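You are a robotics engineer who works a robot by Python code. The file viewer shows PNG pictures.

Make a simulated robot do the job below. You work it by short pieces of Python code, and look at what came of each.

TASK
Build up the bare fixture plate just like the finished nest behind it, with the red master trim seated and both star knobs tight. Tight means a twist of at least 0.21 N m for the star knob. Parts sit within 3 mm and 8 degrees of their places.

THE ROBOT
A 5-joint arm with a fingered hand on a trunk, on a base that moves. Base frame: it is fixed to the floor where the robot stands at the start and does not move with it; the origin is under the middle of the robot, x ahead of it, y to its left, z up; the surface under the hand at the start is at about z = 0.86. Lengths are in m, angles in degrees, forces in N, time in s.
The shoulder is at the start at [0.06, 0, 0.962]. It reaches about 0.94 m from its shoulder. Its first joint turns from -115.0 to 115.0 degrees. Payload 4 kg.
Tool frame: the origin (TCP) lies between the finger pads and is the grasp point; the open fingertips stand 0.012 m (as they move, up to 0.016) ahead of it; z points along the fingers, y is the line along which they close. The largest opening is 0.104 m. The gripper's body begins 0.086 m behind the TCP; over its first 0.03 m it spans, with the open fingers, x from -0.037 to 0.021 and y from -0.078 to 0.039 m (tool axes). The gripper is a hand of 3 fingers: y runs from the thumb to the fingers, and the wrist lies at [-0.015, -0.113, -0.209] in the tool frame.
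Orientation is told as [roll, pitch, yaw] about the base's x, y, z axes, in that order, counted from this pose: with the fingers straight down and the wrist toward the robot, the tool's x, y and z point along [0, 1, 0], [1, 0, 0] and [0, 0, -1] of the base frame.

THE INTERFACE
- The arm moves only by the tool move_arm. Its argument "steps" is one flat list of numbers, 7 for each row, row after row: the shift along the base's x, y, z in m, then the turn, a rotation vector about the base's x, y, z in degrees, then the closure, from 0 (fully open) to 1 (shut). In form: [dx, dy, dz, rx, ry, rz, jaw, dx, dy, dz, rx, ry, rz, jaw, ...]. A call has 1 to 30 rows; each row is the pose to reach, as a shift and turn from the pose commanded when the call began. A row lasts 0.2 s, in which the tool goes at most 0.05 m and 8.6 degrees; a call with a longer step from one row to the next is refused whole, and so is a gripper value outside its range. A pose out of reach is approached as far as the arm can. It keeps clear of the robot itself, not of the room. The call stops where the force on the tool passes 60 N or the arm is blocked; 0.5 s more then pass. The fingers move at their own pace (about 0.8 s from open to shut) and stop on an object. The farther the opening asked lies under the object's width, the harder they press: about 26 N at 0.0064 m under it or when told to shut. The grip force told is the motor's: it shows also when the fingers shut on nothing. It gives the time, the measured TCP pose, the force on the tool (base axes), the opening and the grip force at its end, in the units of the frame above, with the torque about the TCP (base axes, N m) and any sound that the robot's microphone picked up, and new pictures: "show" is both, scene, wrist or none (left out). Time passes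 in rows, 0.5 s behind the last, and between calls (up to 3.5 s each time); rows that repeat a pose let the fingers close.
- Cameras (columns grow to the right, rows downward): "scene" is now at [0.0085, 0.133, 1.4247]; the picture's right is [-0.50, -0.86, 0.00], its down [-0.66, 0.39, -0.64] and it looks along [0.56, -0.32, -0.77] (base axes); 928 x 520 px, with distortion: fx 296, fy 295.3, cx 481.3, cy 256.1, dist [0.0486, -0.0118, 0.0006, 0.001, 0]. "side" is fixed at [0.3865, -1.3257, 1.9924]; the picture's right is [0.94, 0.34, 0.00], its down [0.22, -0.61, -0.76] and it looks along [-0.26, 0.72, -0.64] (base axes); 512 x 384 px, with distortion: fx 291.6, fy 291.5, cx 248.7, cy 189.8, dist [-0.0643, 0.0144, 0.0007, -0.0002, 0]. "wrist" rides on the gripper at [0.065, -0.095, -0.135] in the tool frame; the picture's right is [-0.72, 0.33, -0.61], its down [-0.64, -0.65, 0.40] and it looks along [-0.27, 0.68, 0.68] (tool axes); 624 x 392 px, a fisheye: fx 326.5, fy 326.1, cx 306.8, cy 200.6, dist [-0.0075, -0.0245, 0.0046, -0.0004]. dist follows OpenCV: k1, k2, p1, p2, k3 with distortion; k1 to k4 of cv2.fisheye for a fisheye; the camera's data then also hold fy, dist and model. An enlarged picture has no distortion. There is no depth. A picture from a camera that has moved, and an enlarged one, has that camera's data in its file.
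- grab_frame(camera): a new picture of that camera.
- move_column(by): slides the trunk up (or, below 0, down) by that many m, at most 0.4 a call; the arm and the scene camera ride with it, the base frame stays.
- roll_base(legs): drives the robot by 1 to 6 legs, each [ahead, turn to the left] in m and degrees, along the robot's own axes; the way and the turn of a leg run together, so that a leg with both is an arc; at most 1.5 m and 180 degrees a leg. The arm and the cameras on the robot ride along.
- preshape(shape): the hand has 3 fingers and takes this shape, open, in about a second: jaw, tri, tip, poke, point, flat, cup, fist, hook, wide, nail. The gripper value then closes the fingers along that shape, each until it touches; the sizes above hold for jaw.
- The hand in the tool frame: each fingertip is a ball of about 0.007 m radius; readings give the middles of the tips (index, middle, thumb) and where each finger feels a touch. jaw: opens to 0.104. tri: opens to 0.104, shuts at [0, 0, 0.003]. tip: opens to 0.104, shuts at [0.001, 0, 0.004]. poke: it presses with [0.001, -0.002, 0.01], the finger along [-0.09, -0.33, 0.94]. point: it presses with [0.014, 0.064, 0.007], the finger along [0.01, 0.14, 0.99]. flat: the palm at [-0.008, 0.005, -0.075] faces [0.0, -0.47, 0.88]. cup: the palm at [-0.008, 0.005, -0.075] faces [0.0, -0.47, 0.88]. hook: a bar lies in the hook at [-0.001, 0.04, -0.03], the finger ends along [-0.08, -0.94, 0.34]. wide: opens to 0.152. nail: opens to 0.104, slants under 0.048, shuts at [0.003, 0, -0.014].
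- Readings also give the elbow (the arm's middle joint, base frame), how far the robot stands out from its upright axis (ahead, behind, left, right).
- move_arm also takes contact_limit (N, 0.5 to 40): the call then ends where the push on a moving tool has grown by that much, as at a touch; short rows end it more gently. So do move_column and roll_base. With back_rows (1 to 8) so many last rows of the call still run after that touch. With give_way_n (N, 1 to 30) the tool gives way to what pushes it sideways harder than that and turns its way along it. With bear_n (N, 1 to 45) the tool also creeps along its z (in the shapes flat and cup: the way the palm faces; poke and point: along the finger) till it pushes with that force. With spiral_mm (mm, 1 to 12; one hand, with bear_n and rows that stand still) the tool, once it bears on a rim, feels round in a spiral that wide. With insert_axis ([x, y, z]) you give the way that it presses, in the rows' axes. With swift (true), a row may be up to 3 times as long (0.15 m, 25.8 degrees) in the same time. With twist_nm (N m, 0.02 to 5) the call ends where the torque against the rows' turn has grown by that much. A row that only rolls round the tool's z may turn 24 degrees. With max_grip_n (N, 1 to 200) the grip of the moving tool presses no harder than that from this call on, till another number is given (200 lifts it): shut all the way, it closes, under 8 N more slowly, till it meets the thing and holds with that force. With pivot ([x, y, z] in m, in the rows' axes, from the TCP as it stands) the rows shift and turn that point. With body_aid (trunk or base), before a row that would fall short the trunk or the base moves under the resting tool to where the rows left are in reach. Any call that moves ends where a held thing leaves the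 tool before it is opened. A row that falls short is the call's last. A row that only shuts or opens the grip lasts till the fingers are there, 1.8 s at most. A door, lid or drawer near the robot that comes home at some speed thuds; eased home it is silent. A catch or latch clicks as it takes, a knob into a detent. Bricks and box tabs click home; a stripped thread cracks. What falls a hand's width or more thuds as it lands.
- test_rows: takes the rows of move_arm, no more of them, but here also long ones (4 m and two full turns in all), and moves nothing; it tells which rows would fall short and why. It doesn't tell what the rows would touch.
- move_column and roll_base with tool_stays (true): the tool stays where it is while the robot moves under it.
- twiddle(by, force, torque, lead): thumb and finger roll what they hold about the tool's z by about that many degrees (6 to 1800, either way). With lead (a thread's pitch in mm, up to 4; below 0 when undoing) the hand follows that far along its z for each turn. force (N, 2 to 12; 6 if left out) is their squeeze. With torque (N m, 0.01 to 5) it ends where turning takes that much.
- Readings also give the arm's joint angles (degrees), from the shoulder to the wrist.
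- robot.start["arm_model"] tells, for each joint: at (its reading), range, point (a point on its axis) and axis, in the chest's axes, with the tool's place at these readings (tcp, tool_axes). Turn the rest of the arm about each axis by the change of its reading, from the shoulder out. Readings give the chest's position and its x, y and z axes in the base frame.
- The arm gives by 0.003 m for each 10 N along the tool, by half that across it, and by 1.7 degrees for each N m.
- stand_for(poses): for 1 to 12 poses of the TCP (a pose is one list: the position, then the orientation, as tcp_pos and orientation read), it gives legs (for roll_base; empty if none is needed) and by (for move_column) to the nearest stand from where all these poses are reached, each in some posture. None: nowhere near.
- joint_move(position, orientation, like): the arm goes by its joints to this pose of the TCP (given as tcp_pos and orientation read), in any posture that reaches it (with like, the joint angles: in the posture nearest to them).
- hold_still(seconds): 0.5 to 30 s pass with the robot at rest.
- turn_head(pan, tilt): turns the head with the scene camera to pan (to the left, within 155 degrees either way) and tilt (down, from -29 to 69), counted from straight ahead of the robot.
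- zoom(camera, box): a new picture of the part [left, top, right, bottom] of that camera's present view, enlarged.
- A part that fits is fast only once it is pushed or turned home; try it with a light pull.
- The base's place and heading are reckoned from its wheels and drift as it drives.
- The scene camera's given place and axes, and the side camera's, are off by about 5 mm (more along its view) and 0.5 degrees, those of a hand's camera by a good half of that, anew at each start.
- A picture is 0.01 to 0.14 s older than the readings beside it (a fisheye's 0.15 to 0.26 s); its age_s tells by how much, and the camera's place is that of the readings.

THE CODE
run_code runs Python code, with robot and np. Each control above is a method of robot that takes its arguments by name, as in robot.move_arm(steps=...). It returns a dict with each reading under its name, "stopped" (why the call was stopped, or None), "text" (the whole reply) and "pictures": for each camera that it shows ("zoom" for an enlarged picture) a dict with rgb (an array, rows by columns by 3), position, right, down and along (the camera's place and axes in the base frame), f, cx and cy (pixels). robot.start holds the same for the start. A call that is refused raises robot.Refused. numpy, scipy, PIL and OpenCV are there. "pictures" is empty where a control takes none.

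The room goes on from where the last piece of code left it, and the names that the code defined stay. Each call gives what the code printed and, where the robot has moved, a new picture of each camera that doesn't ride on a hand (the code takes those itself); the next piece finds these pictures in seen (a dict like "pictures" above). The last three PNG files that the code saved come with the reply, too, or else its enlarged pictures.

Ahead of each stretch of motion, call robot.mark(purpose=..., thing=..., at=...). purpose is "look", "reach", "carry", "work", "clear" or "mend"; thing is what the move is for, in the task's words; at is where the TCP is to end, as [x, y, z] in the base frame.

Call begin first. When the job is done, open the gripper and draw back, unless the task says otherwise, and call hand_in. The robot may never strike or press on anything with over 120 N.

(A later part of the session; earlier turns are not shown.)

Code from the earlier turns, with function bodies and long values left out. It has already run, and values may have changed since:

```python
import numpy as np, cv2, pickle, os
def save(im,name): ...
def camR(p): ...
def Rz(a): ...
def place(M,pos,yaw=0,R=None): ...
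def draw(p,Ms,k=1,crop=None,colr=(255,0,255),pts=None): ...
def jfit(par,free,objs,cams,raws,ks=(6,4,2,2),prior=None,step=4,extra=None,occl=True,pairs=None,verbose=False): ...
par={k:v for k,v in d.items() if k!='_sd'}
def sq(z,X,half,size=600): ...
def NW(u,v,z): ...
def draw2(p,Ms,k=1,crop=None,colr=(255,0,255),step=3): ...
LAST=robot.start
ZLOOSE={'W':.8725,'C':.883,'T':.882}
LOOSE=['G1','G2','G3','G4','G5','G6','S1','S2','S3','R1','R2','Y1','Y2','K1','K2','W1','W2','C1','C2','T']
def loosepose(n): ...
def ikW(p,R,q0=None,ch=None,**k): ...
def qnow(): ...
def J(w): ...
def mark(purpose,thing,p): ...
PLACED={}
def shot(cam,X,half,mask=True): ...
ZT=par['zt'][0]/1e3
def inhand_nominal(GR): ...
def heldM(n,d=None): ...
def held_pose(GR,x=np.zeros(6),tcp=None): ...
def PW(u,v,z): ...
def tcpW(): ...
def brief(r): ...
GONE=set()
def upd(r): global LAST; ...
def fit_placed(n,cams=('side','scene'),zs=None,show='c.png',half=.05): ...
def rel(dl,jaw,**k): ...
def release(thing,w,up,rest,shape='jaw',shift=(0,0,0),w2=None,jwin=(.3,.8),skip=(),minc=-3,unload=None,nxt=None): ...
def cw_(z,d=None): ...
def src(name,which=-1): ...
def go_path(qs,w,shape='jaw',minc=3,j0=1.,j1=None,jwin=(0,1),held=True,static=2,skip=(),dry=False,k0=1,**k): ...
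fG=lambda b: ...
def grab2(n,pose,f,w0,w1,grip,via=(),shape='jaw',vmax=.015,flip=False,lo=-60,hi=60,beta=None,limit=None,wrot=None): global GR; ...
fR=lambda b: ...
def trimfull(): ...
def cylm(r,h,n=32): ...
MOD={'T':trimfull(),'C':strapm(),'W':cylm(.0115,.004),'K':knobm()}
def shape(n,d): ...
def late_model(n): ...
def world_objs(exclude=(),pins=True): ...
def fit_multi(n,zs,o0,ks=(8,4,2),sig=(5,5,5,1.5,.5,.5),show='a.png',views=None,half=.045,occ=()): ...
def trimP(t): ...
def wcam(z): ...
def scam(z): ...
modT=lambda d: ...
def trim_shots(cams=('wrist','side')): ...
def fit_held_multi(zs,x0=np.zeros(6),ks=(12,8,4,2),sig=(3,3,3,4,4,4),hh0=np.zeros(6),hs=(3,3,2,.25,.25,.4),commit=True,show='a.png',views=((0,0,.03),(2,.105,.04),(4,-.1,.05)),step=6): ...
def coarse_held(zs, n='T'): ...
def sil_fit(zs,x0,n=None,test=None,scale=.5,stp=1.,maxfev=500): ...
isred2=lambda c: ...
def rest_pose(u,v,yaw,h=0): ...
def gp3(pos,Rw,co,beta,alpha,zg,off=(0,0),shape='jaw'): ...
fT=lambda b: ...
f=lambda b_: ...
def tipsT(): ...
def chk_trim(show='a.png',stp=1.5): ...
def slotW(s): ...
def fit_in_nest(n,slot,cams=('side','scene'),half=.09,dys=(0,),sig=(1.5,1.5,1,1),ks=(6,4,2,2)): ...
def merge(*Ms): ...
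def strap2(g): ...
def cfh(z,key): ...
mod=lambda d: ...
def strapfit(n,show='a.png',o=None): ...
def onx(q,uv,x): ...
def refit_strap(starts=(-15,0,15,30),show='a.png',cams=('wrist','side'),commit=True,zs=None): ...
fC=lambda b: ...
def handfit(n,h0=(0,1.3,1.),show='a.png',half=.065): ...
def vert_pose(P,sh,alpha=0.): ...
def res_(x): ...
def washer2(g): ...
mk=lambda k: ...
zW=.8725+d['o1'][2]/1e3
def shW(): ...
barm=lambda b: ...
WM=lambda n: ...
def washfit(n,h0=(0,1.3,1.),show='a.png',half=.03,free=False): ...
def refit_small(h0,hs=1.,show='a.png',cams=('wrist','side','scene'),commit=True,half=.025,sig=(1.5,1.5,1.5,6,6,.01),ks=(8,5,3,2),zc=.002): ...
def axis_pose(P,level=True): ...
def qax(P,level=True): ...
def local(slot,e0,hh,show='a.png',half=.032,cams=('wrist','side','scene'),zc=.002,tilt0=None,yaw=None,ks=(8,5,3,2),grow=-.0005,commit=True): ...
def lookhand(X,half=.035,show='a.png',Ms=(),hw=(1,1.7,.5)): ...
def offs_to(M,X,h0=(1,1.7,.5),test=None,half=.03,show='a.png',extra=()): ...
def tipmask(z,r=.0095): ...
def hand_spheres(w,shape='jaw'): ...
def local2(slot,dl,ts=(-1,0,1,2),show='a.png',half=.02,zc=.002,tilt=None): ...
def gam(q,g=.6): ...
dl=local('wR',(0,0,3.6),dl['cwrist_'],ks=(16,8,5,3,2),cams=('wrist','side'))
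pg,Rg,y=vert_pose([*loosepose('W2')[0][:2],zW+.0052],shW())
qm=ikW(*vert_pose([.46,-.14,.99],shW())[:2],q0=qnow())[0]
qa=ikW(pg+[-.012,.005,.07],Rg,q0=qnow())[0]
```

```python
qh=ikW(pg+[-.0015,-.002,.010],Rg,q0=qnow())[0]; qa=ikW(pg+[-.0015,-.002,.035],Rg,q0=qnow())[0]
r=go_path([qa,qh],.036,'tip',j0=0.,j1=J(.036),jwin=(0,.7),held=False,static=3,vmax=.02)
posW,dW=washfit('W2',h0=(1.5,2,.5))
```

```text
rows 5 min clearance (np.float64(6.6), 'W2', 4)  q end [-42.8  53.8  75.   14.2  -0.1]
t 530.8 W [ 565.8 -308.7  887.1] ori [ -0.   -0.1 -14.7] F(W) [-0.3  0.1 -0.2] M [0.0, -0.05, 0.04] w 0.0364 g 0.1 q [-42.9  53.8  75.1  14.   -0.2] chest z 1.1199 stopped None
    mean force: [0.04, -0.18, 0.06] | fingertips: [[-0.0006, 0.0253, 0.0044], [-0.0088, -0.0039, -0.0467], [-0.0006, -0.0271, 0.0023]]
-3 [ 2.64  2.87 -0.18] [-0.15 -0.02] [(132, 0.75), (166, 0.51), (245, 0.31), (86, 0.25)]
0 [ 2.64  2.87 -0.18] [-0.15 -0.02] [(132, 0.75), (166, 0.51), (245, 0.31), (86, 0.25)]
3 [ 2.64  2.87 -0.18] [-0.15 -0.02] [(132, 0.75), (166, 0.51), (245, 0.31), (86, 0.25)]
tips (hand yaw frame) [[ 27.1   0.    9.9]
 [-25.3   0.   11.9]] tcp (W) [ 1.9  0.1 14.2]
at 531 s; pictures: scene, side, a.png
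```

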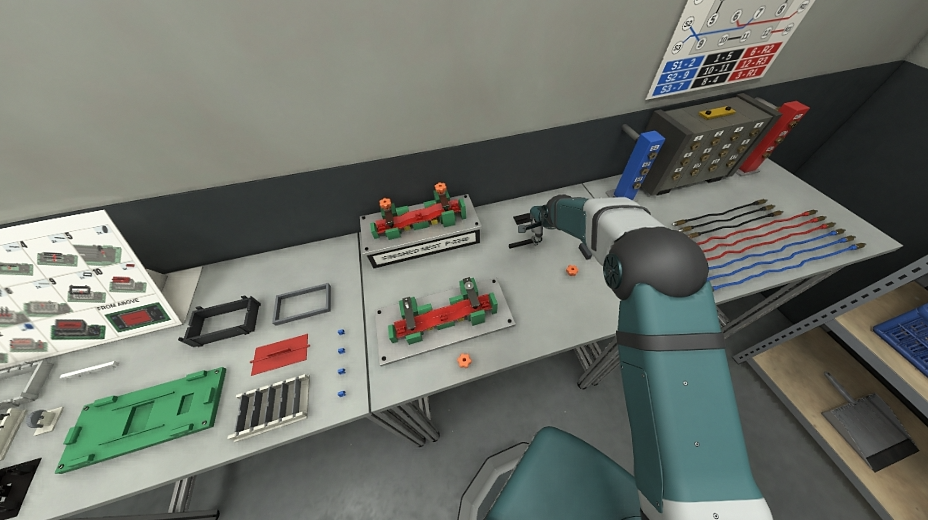

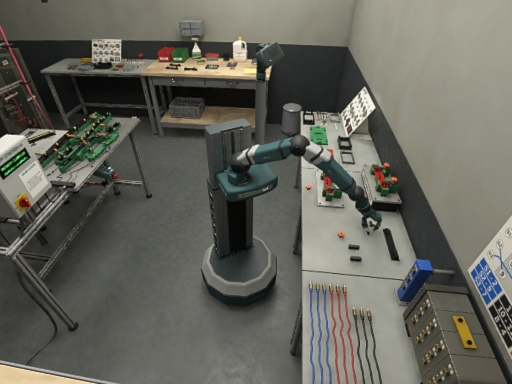

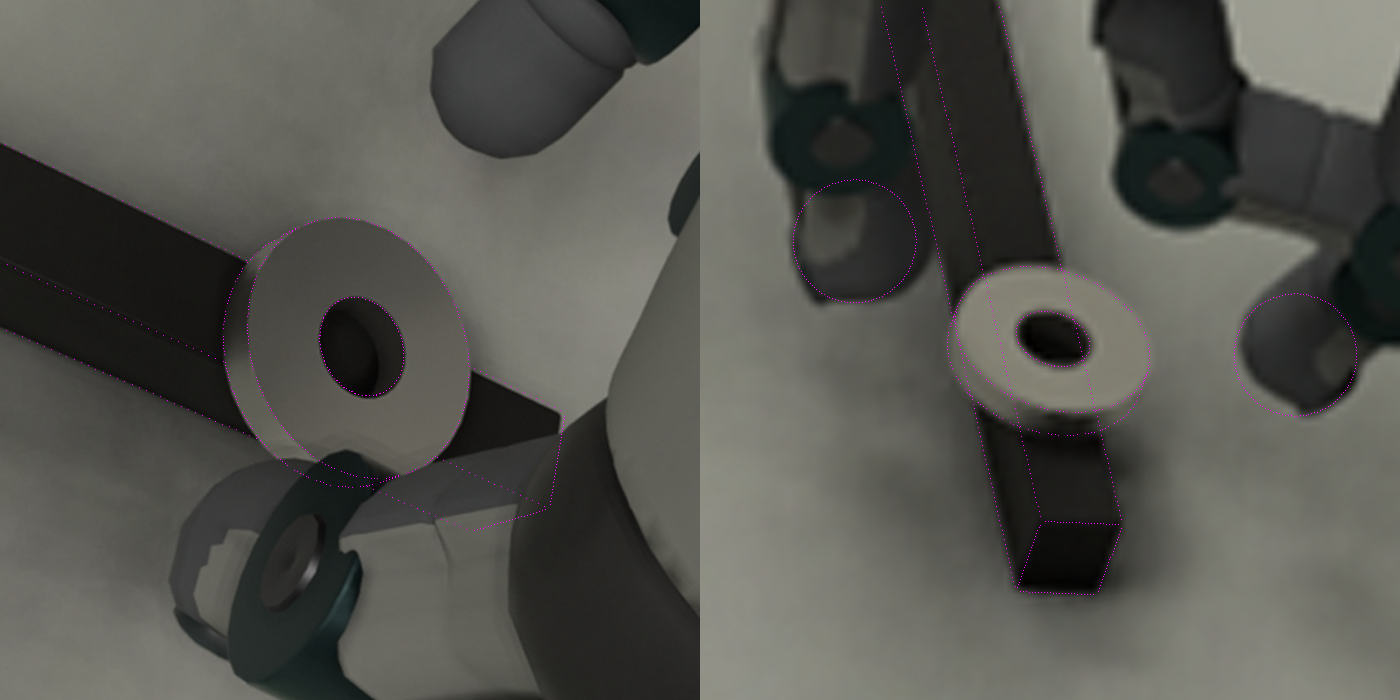

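```python
mv=(-2.8,.1,-9.4)
r=rel([(-1.2,0,-3.5,J(.036)),(-2.4,.1,-7.5,J(.034)),(*mv,J(.032)),(*mv,J(.031)),(*mv,1.),(*mv,1.)],1.,max_grip_n=6)
posW,dW=washfit('W2',h0=dW['hw'],free=True)
GR=dict(n='W2',pose0=(posW,np.eye(3)),tcp0=tcpW()); GR['t'],GR['R']=inhand_nominal(GR); GONE.add('W2')
d=refit_small(dW['hw'],hs=.5,cams=('wrist','side'),show='b.png')
```

```text
t 533.3 W [ 562.5 -305.9  876.5] ori [ -0.   -0.1 -14.8] F(W) [ 0.8  0.4 -0.1] M [-0.03, 0.01, 0.0] w 0.0194 g 5.8 q [-43.   54.2  76.2  12.6  -0.1] chest z 1.1199 stopped None
    mean force: [-0.13, -0.03, 0.13] | fingertips: [[0.0002, 0.0154, 0.0041], [-0.0077, -0.0044, -0.0528], [0.0008, -0.017, 0.0028]] | touch: [[0.0013, 0.0118, 0.0041], -, [-0.0004, -0.0106, 0.0027]]
-3 [1.42 1.81 3.41] [-1.81 -1.42] [(114, 0.77), (89, 0.43), (246, 0.28), (46, 0.16)]
0 [1.42 1.81 3.41] [-1.81 -1.42] [(114, 0.77), (89, 0.43), (246, 0.28), (46, 0.16)]
3 [1.42 1.81 3.41] [-1.81 -1.42] [(114, 0.77), (89, 0.43), (246, 0.28), (46, 0.16)]
tips (hand yaw frame) [[ 13.6   3.2   3.1]
 [-18.8   3.8   4.4]] tcp (W) [-1.   3.3  7.2]
x [-0.56  0.62  0.92  0.83 -0.9   0.  ] hw [1.54 1.91 3.56] [(130, 0.33), (17, 0.32)] W pos [ 564.5 -306.6  873.8] axis tilt [-0.9 -0.8]
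in tool [-2.48  1.09  6.31] [-1.1 -0.6]
at 533 s; pictures: scene, side, a.png, b.png
```

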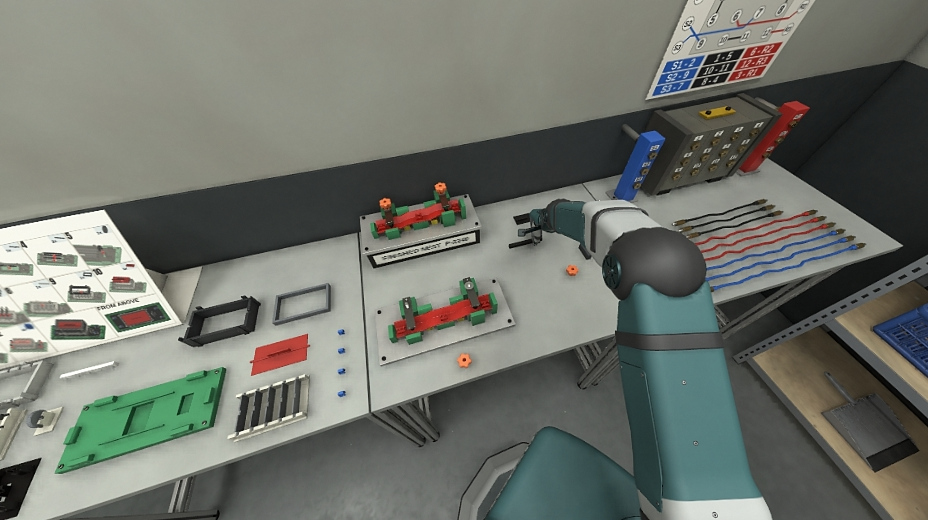

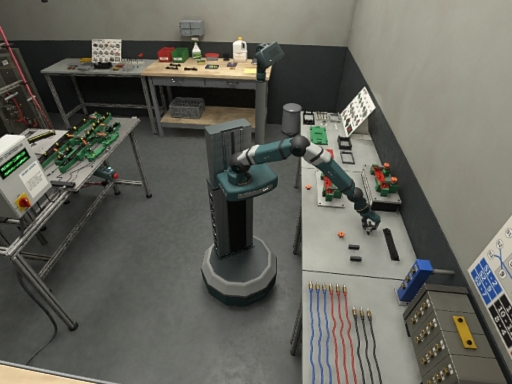

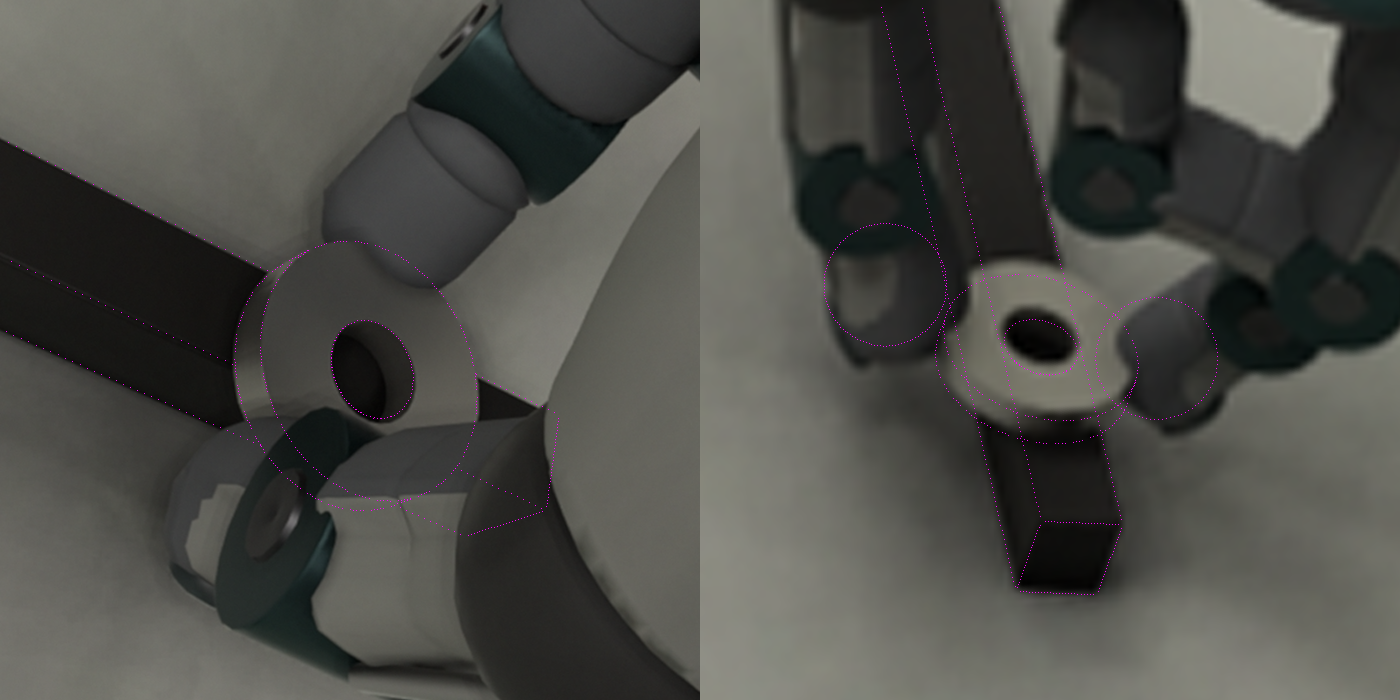

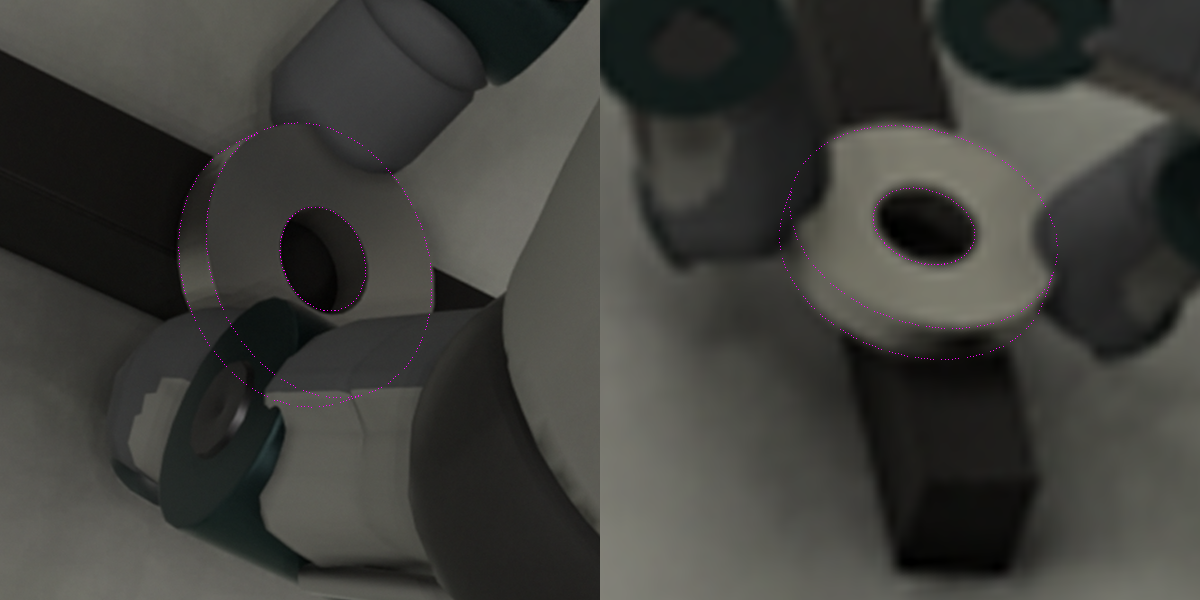

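```python
r=upd(robot.hold_still(seconds=.5)); brief(r)
posW,dW=washfit('W2',h0=(2,2,1),free=True) if GONE.discard('W2') is None else 0
GONE.add('W2')
p,R=tcpW(); X=p+R@[0,0,.003]
z=shot('wrist',X,.03); q=sq(cw_(z),X,.028,800); T=np.array(LAST['fingertips'])[[0,2]]
tb=[place(cylm(.007,.00001),p+R@t,R=np.linalg.inv(camR(q))) for t in T]
a,b=held_pose(GR); save(draw(q,tb+[place(MOD['W'],a,R=b)]),'b.png')
```

```text
t 533.8 W [ 562.5 -305.9  876.5] ori [ -0.   -0.1 -14.7] F(W) [-0.9  1.   0.1] M [0.03, 0.01, 0.02] w 0.0194 g 6.2 q [-43.   54.2  76.2  12.6  -0.1] chest z 1.1199 stopped None
    mean force: [-0.15, -0.18, 0.4] | fingertips: [[0.0002, 0.0154, 0.0041], [-0.0078, -0.0031, -0.0561], [0.0003, -0.0168, 0.0024]] | touch: [[0.0011, 0.0114, 0.0035], -, [0.0003, -0.0112, 0.0032]]
-3 [1.31 1.8  3.56] [-1.72 -1.5 ] [(114, 0.76), (86, 0.47), (249, 0.28), (46, 0.15)]
0 [1.31 1.8  3.56] [-1.72 -1.5 ] [(114, 0.76), (86, 0.47), (249, 0.28), (46, 0.15)]
3 [1.31 1.8  3.56] [-1.72 -1.5 ] [(114, 0.76), (86, 0.47), (249, 0.28), (46, 0.15)]
tips (hand yaw frame) [[ 13.4   3.2   3.3]
 [-18.8   3.3   5. ]] tcp (W) [-1.1  3.4  7.4]
at 534 s; pictures: scene, side, a.png, b.png
```

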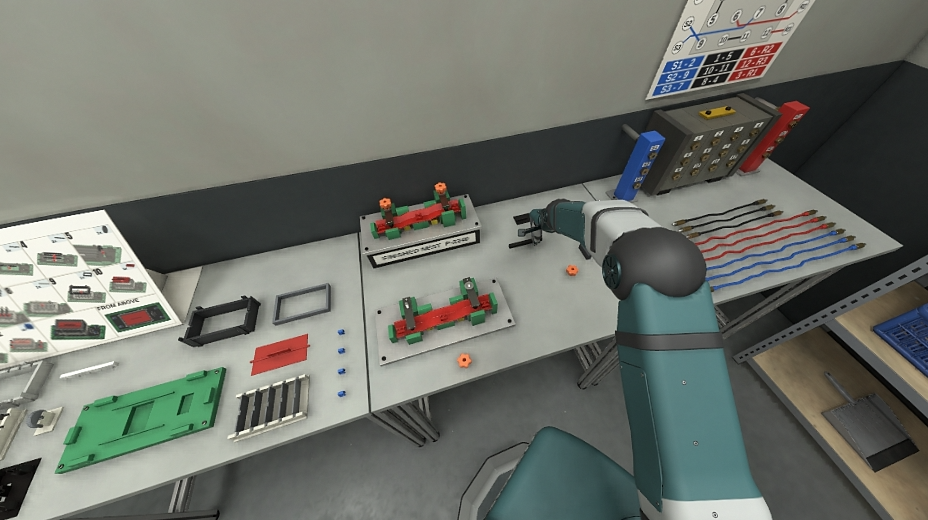

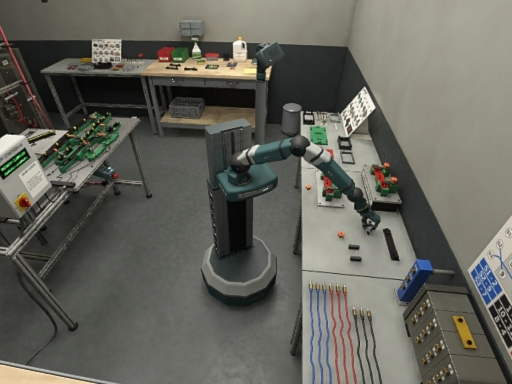

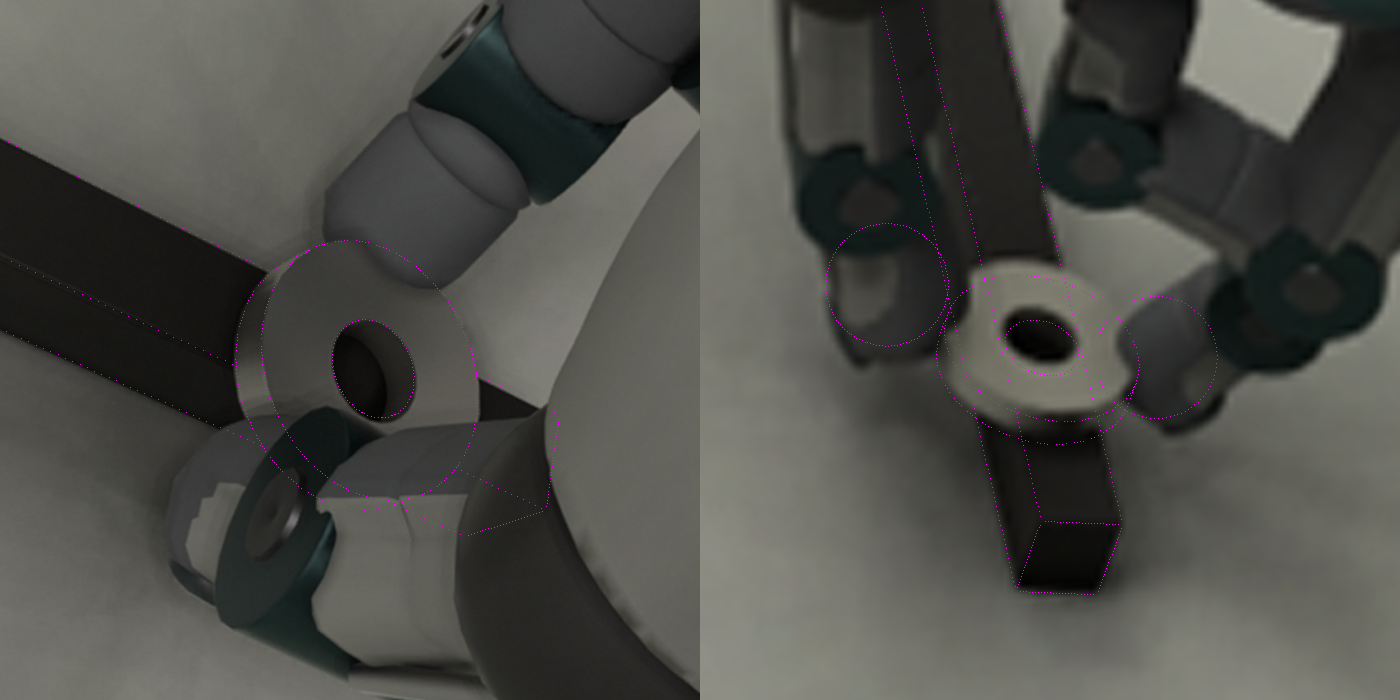

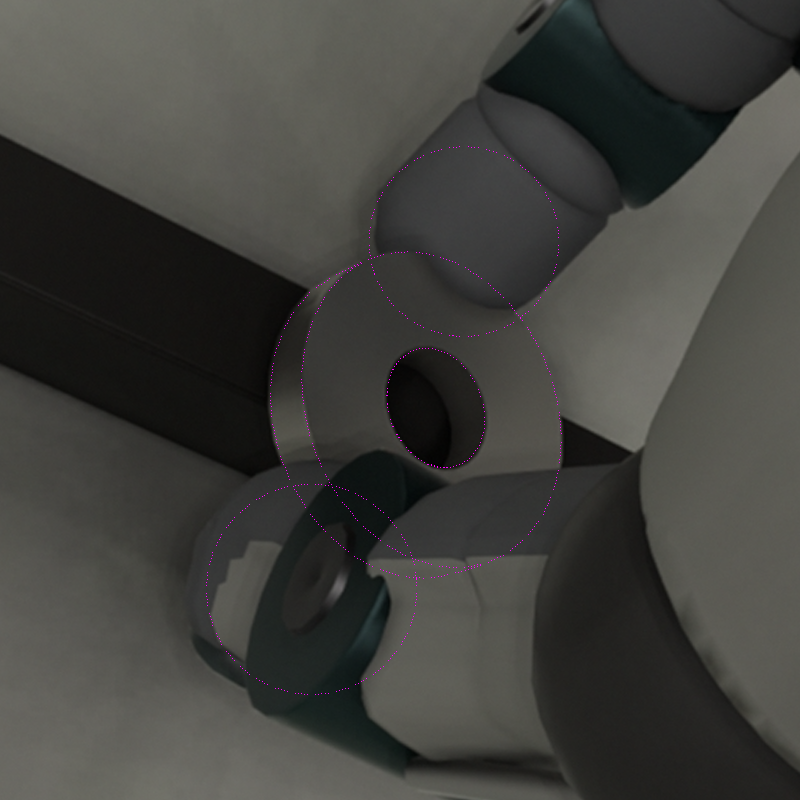

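```python
GR['t']=GR['t']+np.array([.6,-.8,-1.1])/1e3
ps,ys=slotW('wL'); p,R=tcpW()
qs=[ikW(p+np.array(u),R,q0=qnow())[0] for u in ((0,0,.03),(-.04,.02,.10))]
qs+=[qax([.44,-.05,1.0],False),qax(ps+[-.002,-.02,.06],False),qax(ps+[-.002,-.0017,.04],False),qax(ps+[-.002,-.0017,.022],False)]
mark('carry','washer',axis_pose(ps,False)[0])
r=go_path(qs,.02,'tip',static=3)
dl=local('wL',(0,0,22),(2,1.7,.5),ks=(26,14,8,5,3,2))
```

```text
rows 15 min clearance (np.float64(4.3), 'studL', 14)  q end [-80.4  32.7 103.5   6.8   0. ]
t 537.8 W [423.9 105.8 948.8] ori [ 0.2  0.2 22.5] F(W) [-0.8 -0.3 -0.2] M [-0.02, 0.0, -0.03] w 0.0194 g 6.4 q [-80.5  32.2 103.5   7.5   0.2] chest z 1.1199 stopped None
    mean force: [-0.1, 0.03, -0.3] | fingertips: [[0.0002, 0.0154, 0.0041], [-0.0082, -0.0036, -0.0575], [-0.0004, -0.016, 0.0022]] | touch: [[0.0003, 0.0107, 0.0041], -, [0.0003, -0.0109, 0.0039]]
{'wr:studL': (16, 0.93), 'wr:R2': (269, 0.38), 'wr:C2': (324, 0.62), 'wr:held': (171, 0.4), 'si:studL': (8, 0.49), 'si:R2': (43, 0.39), 'si:C2': (63, 0.73), 'si:held': (39, 0.84), 'sc:R2': (7, 0.99), 'sc:C2': (121, 0.23)}
LOCAL offset [-1.1  -0.97 26.47] sd [0.12 0.02 0.14] tilt [ 1.5 -1.5] cams [array([2.99, 0.6 , 0.56]), array([-0.2 , -1.37, -1.95]), array([-0.05,  0.16, -0.03])]
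at 538 s; pictures: scene, side, a.png
```

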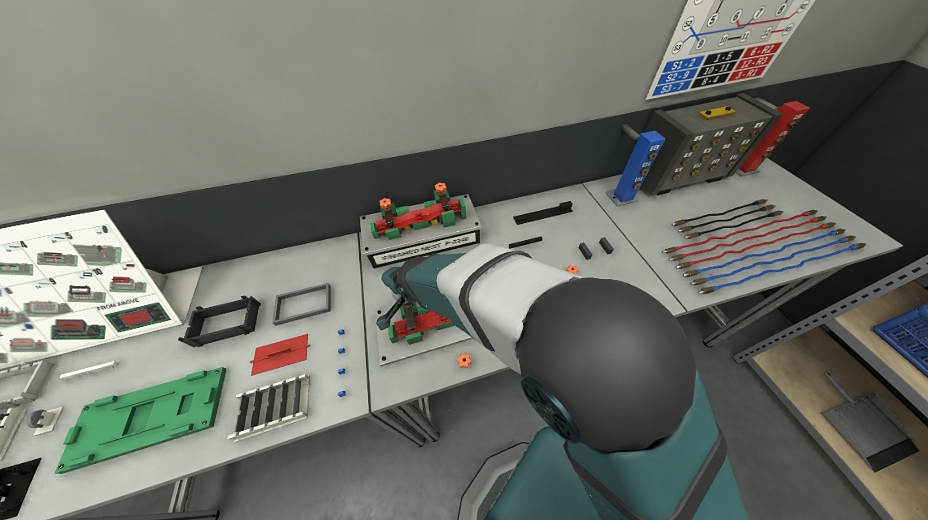

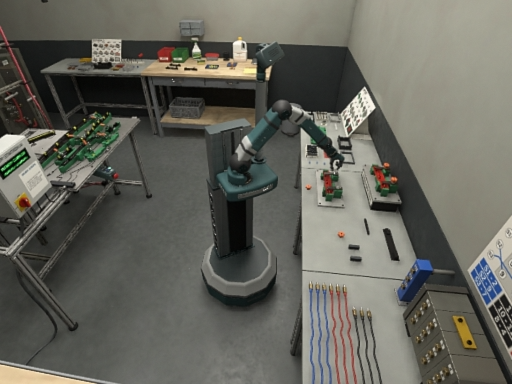

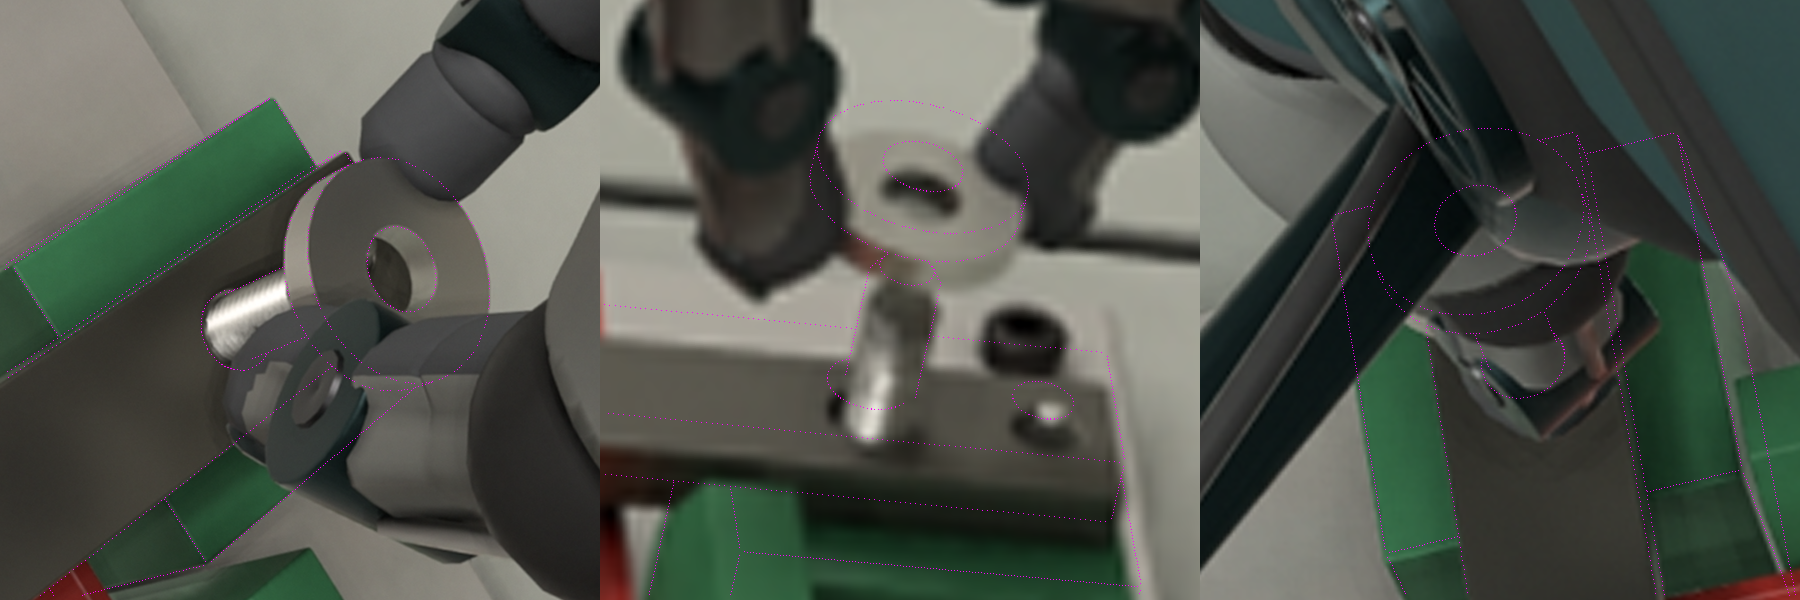

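```python
def loc2(slot,e0,hh,**k):
    sv=GR['t'].copy(),GR['R'].copy()
    d1=local(slot,e0,hh,ks=(22,14,8,4),cams=('wrist',),commit=False,**k)
    return local(slot,d1['e'],d1['cwrist_'],ks=(6,4,3,2),**k)
dl=local('wL',dl['e'],dl['cwrist_'],ks=(6,4,3,2),cams=('wrist','side')); print(GR['t']*1e3)
```

```text
{'wr:studL': (15, 0.82), 'wr:R2': (273, 0.38), 'wr:C2': (328, 0.69), 'wr:held': (171, 0.37), 'si:studL': (7, 0.17), 'si:R2': (52, 0.4), 'si:C2': (100, 0.26), 'si:held': (51, 0.27)}
LOCAL offset [-1.44 -0.95 26.83] sd [0.09 0.02 0.11] tilt [ 2.  -1.3] cams [array([2.95, 0.58, 0.62]), array([-0.14,  0.56,  0.78]), array([0., 0., 0.])]
[-1.1784 -0.8367  3.5457]
at 538 s; pictures: a.png
```

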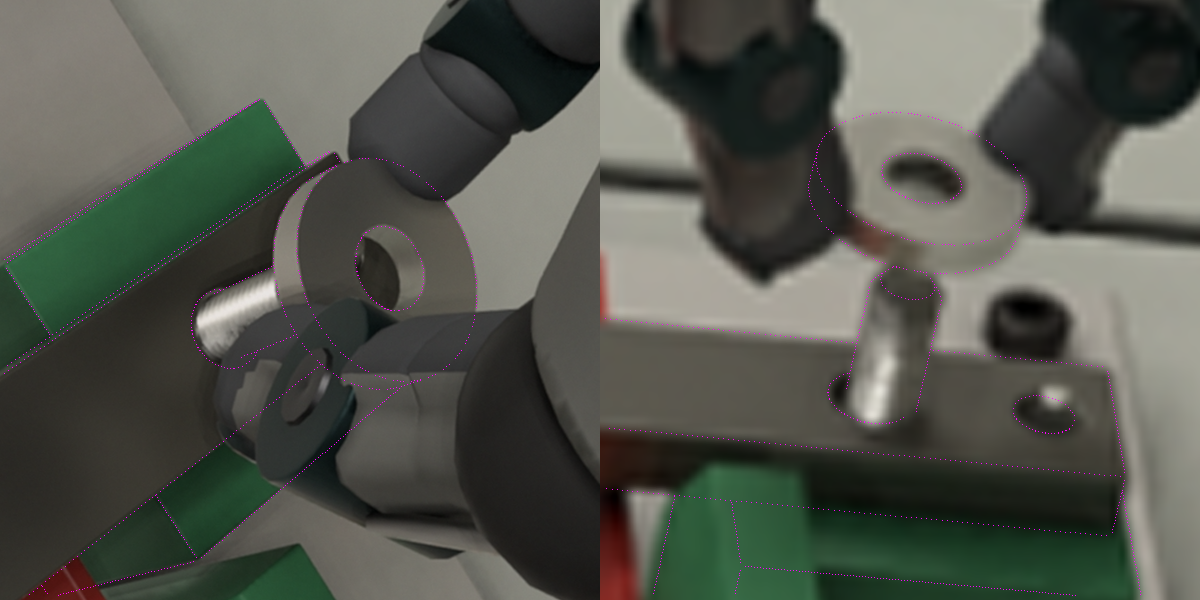

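```python
def refit_ref(n,hh,cams=('wrist','side','scene'),half=.06):
    slot=PLACED[n]; ps,ys=slotW(slot); X=ps+[-.012,0,0]
    zs=[z for z in (shot(c,X,half if c=='wrist' else .1) for c in cams) if z is not None]
    WO=world_objs(); ob={k:((lambda m_:lambda d:m_)(v[0](par)),v[1]) for k,v in WO.items() if k[0]!='n' and (k in PLACED or k not in LOOSE)}; ob[n]=WO[n]
    if GR['n'] in GONE: a,b=held_pose(GR); ob['held']=((lambda m_:lambda d:m_)(place(heldM(GR['n']),a+np.array(hh)/1e3,R=b)),'occ')
    def cf(z):
        q0=cw_(z); return lambda d:{**q0,'position':q0['position']+d['c'+z['cam']+'_']/1e3}
    c0={'cwrist_':np.array(hh[:3],float),'cside_':np.zeros(3),'cscene_':np.zeros(3)}; cs=[cf(z) for z in zs]
    d,info=jfit({**par,**c0},['a'+n,*c0],ob,cs,zs,ks=(5,3,2),prior=lambda d:np.r_[d['a'+n]*.2,np.concatenate([(d[k]-c0[k]) for k in c0])])
    print(n,d['a'+n].round(2),[d[k].round(2) for k in c0],{zs[k[0]]['cam'][:2]:v for k,v in info.items() if k[1]==n}); par['a'+n]=d['a'+n]; return d
dr=refit_ref('C2',dl['cwrist_'])
dl=local('wL',dl['e'],dr['cwrist_'],ks=(6,4,3,2),cams=('wrist','side')); print(GR['t']*1e3)
```

```text
C2 [-0.85 -0.24 -0.46  0.05] [array([2.18, 0.57, 1.2 ]), array([-0.04,  0.01,  0.56]), array([-0.3 , -0.09,  1.07])] {'wr': (273, 0.21), 'si': (73, 0.17), 'sc': (71, 0.26)}
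{'wr:studL': (16, 1.0), 'wr:R2': (264, 0.33), 'wr:C2': (348, 0.26), 'wr:held': (168, 0.34), 'si:studL': (7, 0.38), 'si:R2': (51, 0.24), 'si:C2': (100, 0.23), 'si:held': (49, 0.27)}
LOCAL offset [-1.24 -1.01 26.53] sd [0.09 0.02 0.11] tilt [ 1.9 -1.3] cams [array([3.08, 0.53, 0.41]), array([-0.05,  0.33,  0.46]), array([0., 0., 0.])]
[-1.2103 -0.7754  3.6243]
at 538 s; pictures: a.png
```

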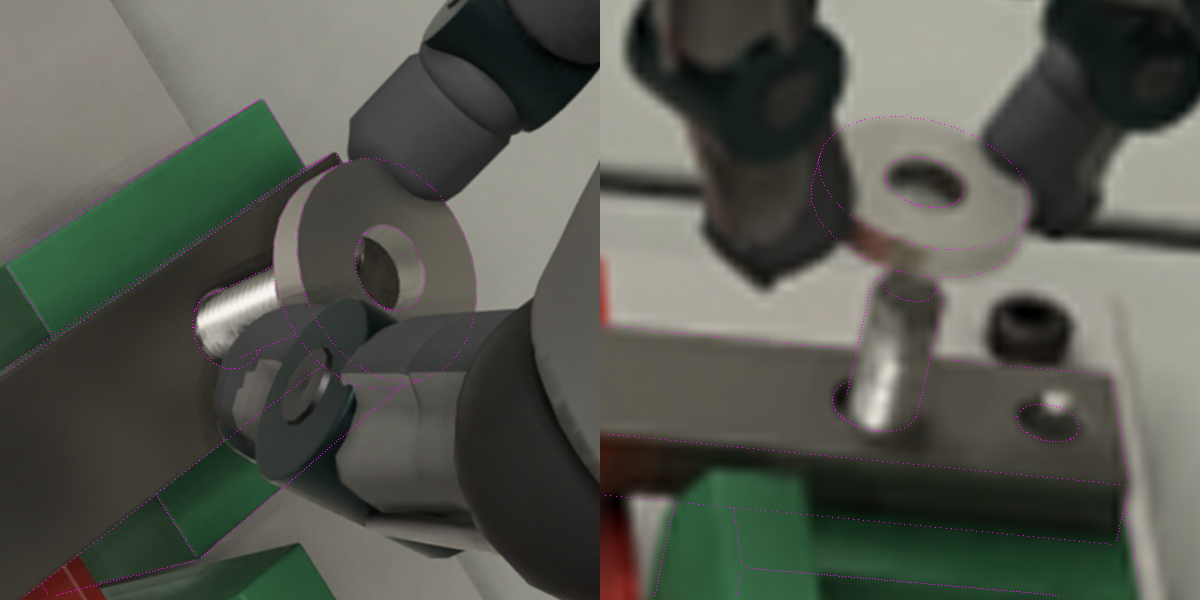

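```python
mv=(1.2,1.0,-8.3)
r=rel([(.7,.6,-3),(1.2,1.,-6.5),mv,mv,mv,mv],1.)
dl=loc2('wL',(0,0,18.2),dl['cwrist_']); print(GR['t']*1e3)
```

```text
t 539.0 W [425.8 103.9 939.7] ori [ 0.1  0.3 22.6] F(W) [ 0.1 -1.  -0.2] M [-0.01, -0.03, -0.01] w 0.0194 g 6.0 q [-80.5  33.4 103.3   6.5   0.1] chest z 1.1199 stopped None
    mean force: [-0.02, 0.33, -0.11] | fingertips: [[0.0002, 0.0154, 0.0041], [-0.0082, -0.0036, -0.0575], [-0.0004, -0.016, 0.0022]] | touch: [[0.0013, 0.0104, 0.0035], -, [-0.0003, -0.0114, 0.0033]]
{'wr:studL': (6, 1.67), 'wr:R2': (290, 0.4), 'wr:C2': (309, 0.45), 'wr:held': (172, 0.42)}
LOCAL offset [ 0.27 -0.38 17.38] sd [0.15 0.03 0.17] tilt [ 2.3 -1.1] cams [array([ 2.92,  3.04, -0.02]), array([0., 0., 0.]), array([0., 0., 0.])]
{'wr:studL': (6, 0.55), 'wr:R2': (248, 0.31), 'wr:C2': (304, 0.4), 'wr:held': (166, 0.35), 'si:studL': (4, 0.14), 'si:R2': (48, 0.26), 'si:C2': (99, 0.26), 'si:held': (42, 0.27), 'sc:C2': (113, 0.25)}
LOCAL offset [ 0.56 -0.45 17.08] sd [0.09 0.02 0.11] tilt [ 2.1 -1.1] cams [array([2.94, 3.04, 0.  ]), array([-0.07,  0.36,  0.5 ]), array([ 0.04,  0.14, -0.03])]
[-1.2646 -0.7866  3.6225]
at 539 s; pictures: scene, side, a.png
```

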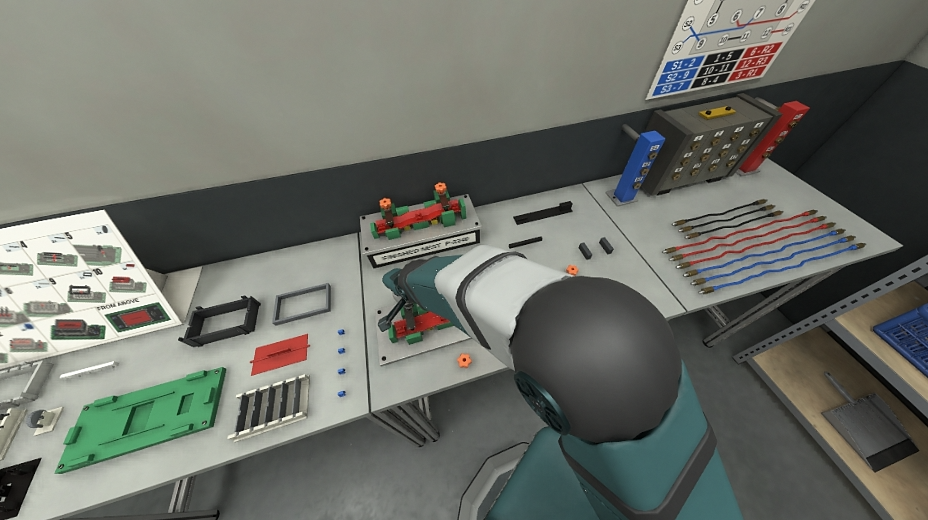

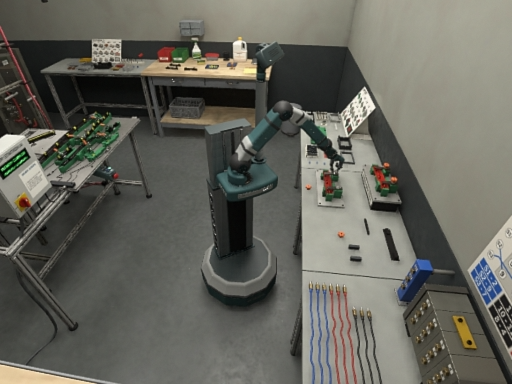

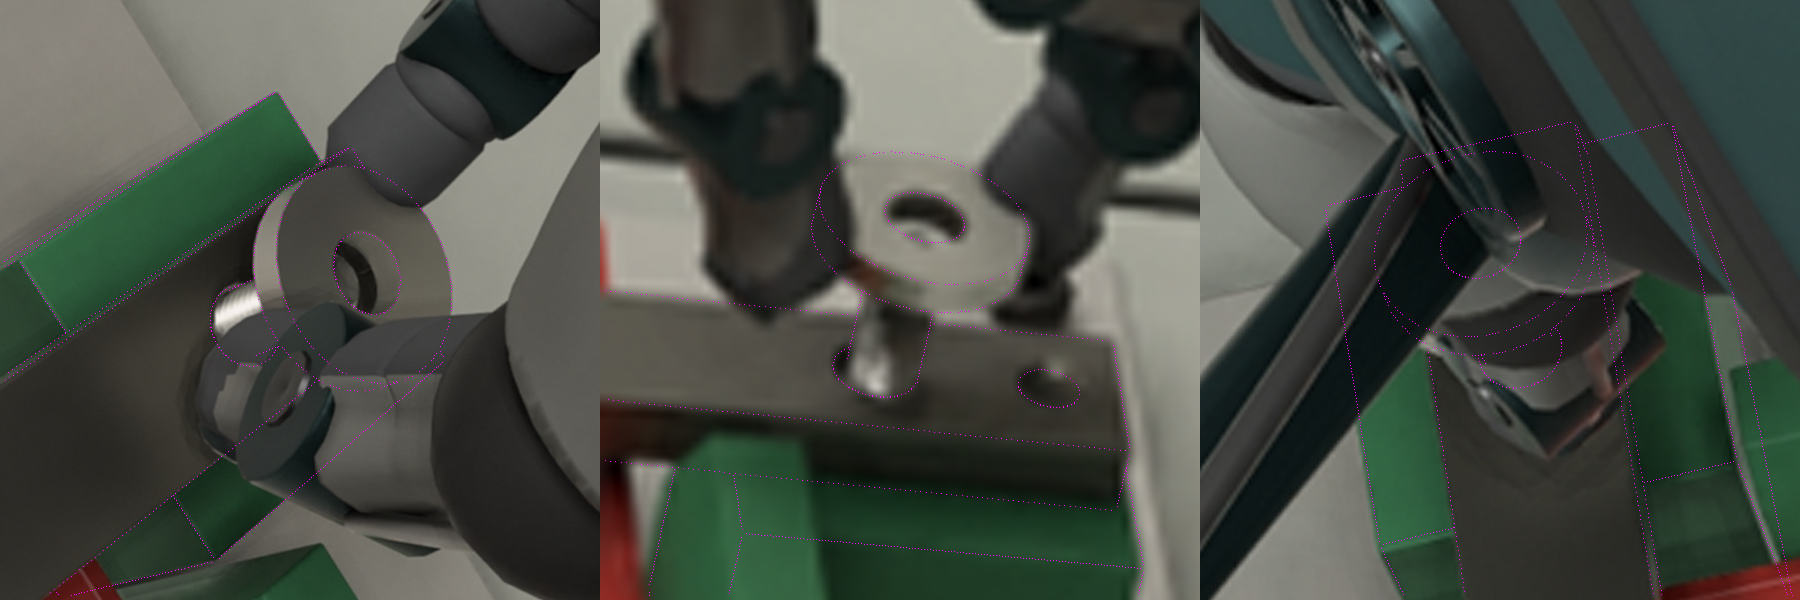

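```python
mv=(-.5,.4,-3.2)
r=rel([(-.4,.3,-.7),(-.5,.4,-1.8),mv,mv,mv],1.)
dl=loc2('wL',(0,0,13.9),dl['cwrist_']); print(GR['t']*1e3)
```

```text
t 540.3 W [425.7 106.6 937.1] ori [ 0.1  0.3 22.6] F(W) [ 0.1  0.6 -0.1] M [-0.02, 0.03, 0.0] w 0.0178 g 6.1 q [-80.6  33.7 103.4   6.2   0.2] chest z 1.1199 stopped None
    mean force: [0.41, 0.25, -0.39] | fingertips: [[0.0002, 0.0154, 0.0041], [-0.0079, -0.0026, -0.0589], [0.0005, -0.0175, 0.0031]] | touch: [[0.0017, 0.0116, 0.004], -, [0.0005, -0.0105, 0.0033]]
{'wr:R2': (252, 0.34), 'wr:C2': (261, 0.3), 'wr:held': (172, 0.56)}
LOCAL offset [ 0.26  0.49 13.43] sd [0.17 0.03 0.2 ] tilt [0.6 0.8] cams [array([2.23, 0.97, 0.28]), array([0., 0., 0.]), array([0., 0., 0.])]
{'wr:R2': (230, 0.31), 'wr:C2': (259, 0.27), 'wr:held': (158, 0.47), 'si:studL': (4, 0.6), 'si:R2': (52, 0.33), 'si:C2': (97, 0.24), 'si:held': (43, 0.17), 'sc:C2': (112, 0.18)}
LOCAL offset [-0.15  0.54 13.89] sd [0.09 0.02 0.1 ] tilt [0.8 0.4] cams [array([2.28, 0.98, 0.21]), array([0.02, 0.31, 0.47]), array([ 0.01,  0.12, -0.02])]
[-0.9356 -0.575   4.3457]
at 540 s; pictures: scene, side, a.png
```

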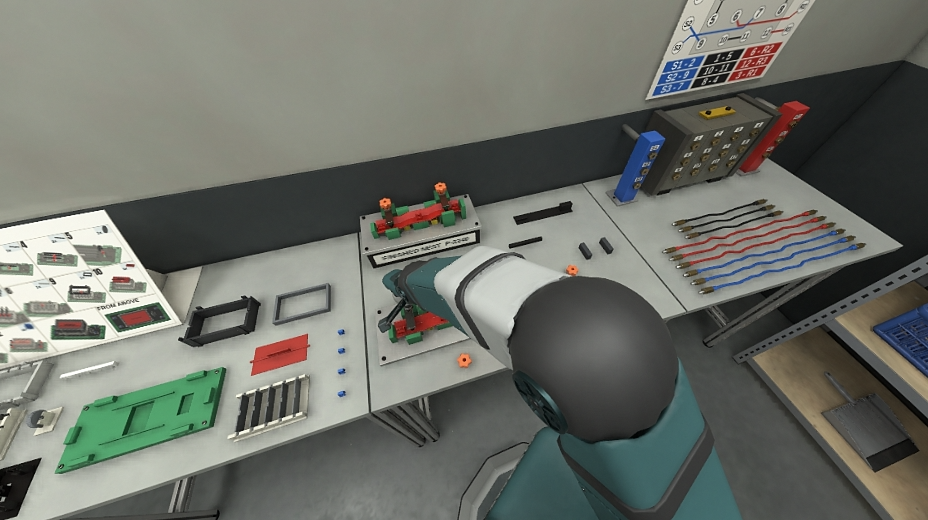

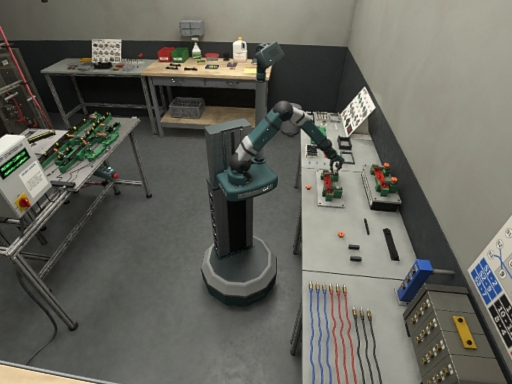

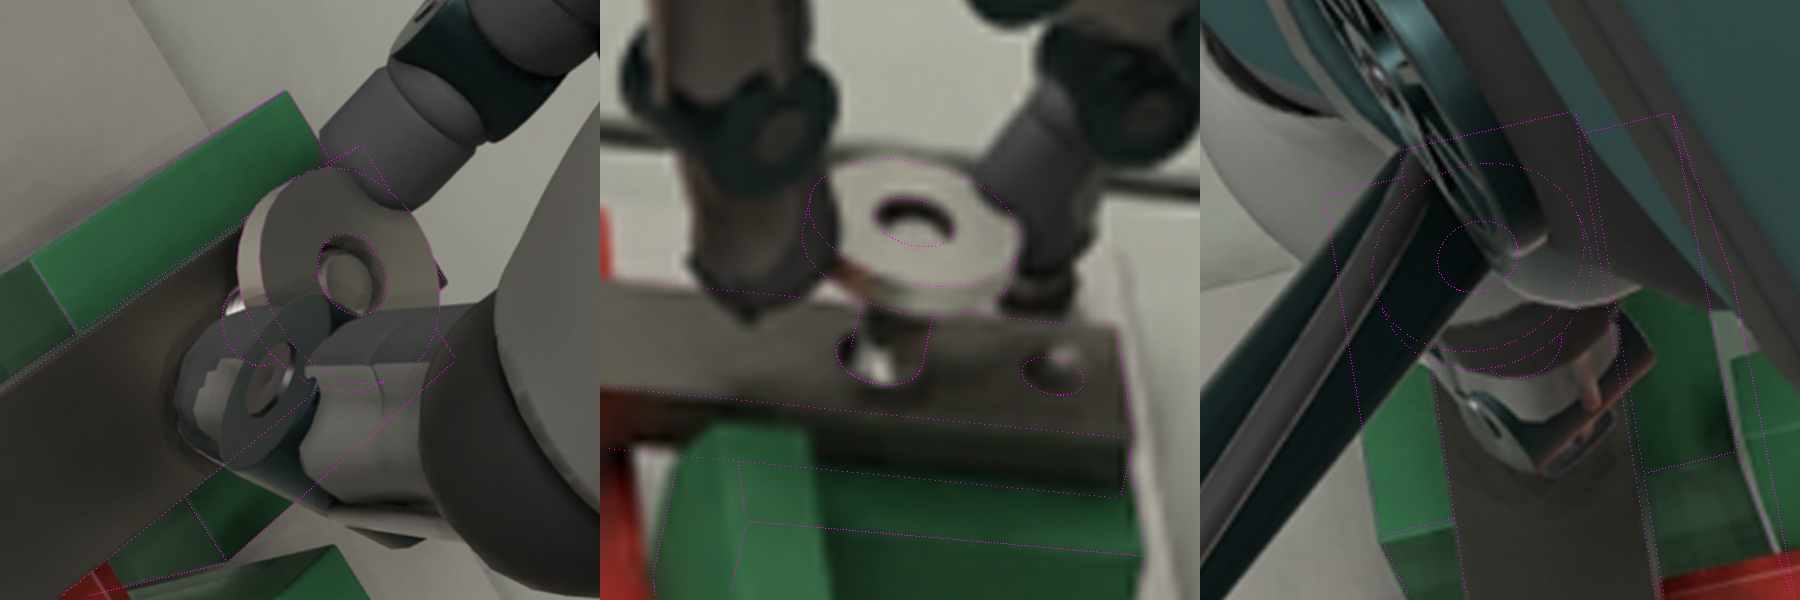

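```python
print(src('star')); print(src('revolve')); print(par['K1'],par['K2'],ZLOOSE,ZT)
ims=[]; zK={}
for n in ('K1','K2'):
    pk,yk=loosepose(n); X=pk+[0,0,.012]; zK[n]=[z for z in (shot(c,X,.05) for c in ('side','scene','wrist')) if z is not None]
    ims.append(np.hstack([draw2(sq(cw_(z),X,.03,600),[place(MOD['K'],pk,yk)]) for z in zK[n][:2]]))
save(np.vstack(ims),'a.png')
X=NW(*((slotW('kR')[0]-PW(0,0,0))@Rz(par['plate'][2])*1e3)) if 0 else None
print(src('fit_in_nest'))
```

```text
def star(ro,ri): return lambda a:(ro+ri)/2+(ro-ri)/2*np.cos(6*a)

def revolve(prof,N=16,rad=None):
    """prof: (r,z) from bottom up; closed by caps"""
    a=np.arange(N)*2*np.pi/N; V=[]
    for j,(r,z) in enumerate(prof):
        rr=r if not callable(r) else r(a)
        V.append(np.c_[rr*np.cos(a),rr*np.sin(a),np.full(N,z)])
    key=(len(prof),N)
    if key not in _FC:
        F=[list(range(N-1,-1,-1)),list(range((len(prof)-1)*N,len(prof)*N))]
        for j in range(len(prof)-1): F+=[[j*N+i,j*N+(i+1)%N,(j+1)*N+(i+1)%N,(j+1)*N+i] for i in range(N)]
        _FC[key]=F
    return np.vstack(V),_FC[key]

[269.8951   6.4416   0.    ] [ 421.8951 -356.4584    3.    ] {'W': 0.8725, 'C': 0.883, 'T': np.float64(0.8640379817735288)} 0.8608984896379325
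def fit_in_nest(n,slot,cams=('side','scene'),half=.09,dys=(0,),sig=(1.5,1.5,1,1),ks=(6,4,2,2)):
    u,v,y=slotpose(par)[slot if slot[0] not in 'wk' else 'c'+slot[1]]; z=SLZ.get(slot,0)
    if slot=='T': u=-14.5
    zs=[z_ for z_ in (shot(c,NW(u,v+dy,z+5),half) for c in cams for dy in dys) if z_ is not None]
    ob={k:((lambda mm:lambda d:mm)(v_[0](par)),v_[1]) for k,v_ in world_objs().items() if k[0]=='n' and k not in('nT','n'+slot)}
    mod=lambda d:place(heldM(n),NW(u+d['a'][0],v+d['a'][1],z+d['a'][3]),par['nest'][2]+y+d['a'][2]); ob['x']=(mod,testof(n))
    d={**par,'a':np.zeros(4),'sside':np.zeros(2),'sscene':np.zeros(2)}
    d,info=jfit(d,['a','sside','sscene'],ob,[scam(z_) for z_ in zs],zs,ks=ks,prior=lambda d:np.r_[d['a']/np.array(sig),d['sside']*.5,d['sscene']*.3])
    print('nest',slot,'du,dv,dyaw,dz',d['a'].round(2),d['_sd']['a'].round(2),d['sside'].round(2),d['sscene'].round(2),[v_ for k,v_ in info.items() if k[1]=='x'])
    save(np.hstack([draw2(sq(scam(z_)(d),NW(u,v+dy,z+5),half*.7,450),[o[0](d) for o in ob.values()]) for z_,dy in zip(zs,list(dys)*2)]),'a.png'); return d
at 540 s; pictures: a.png
```

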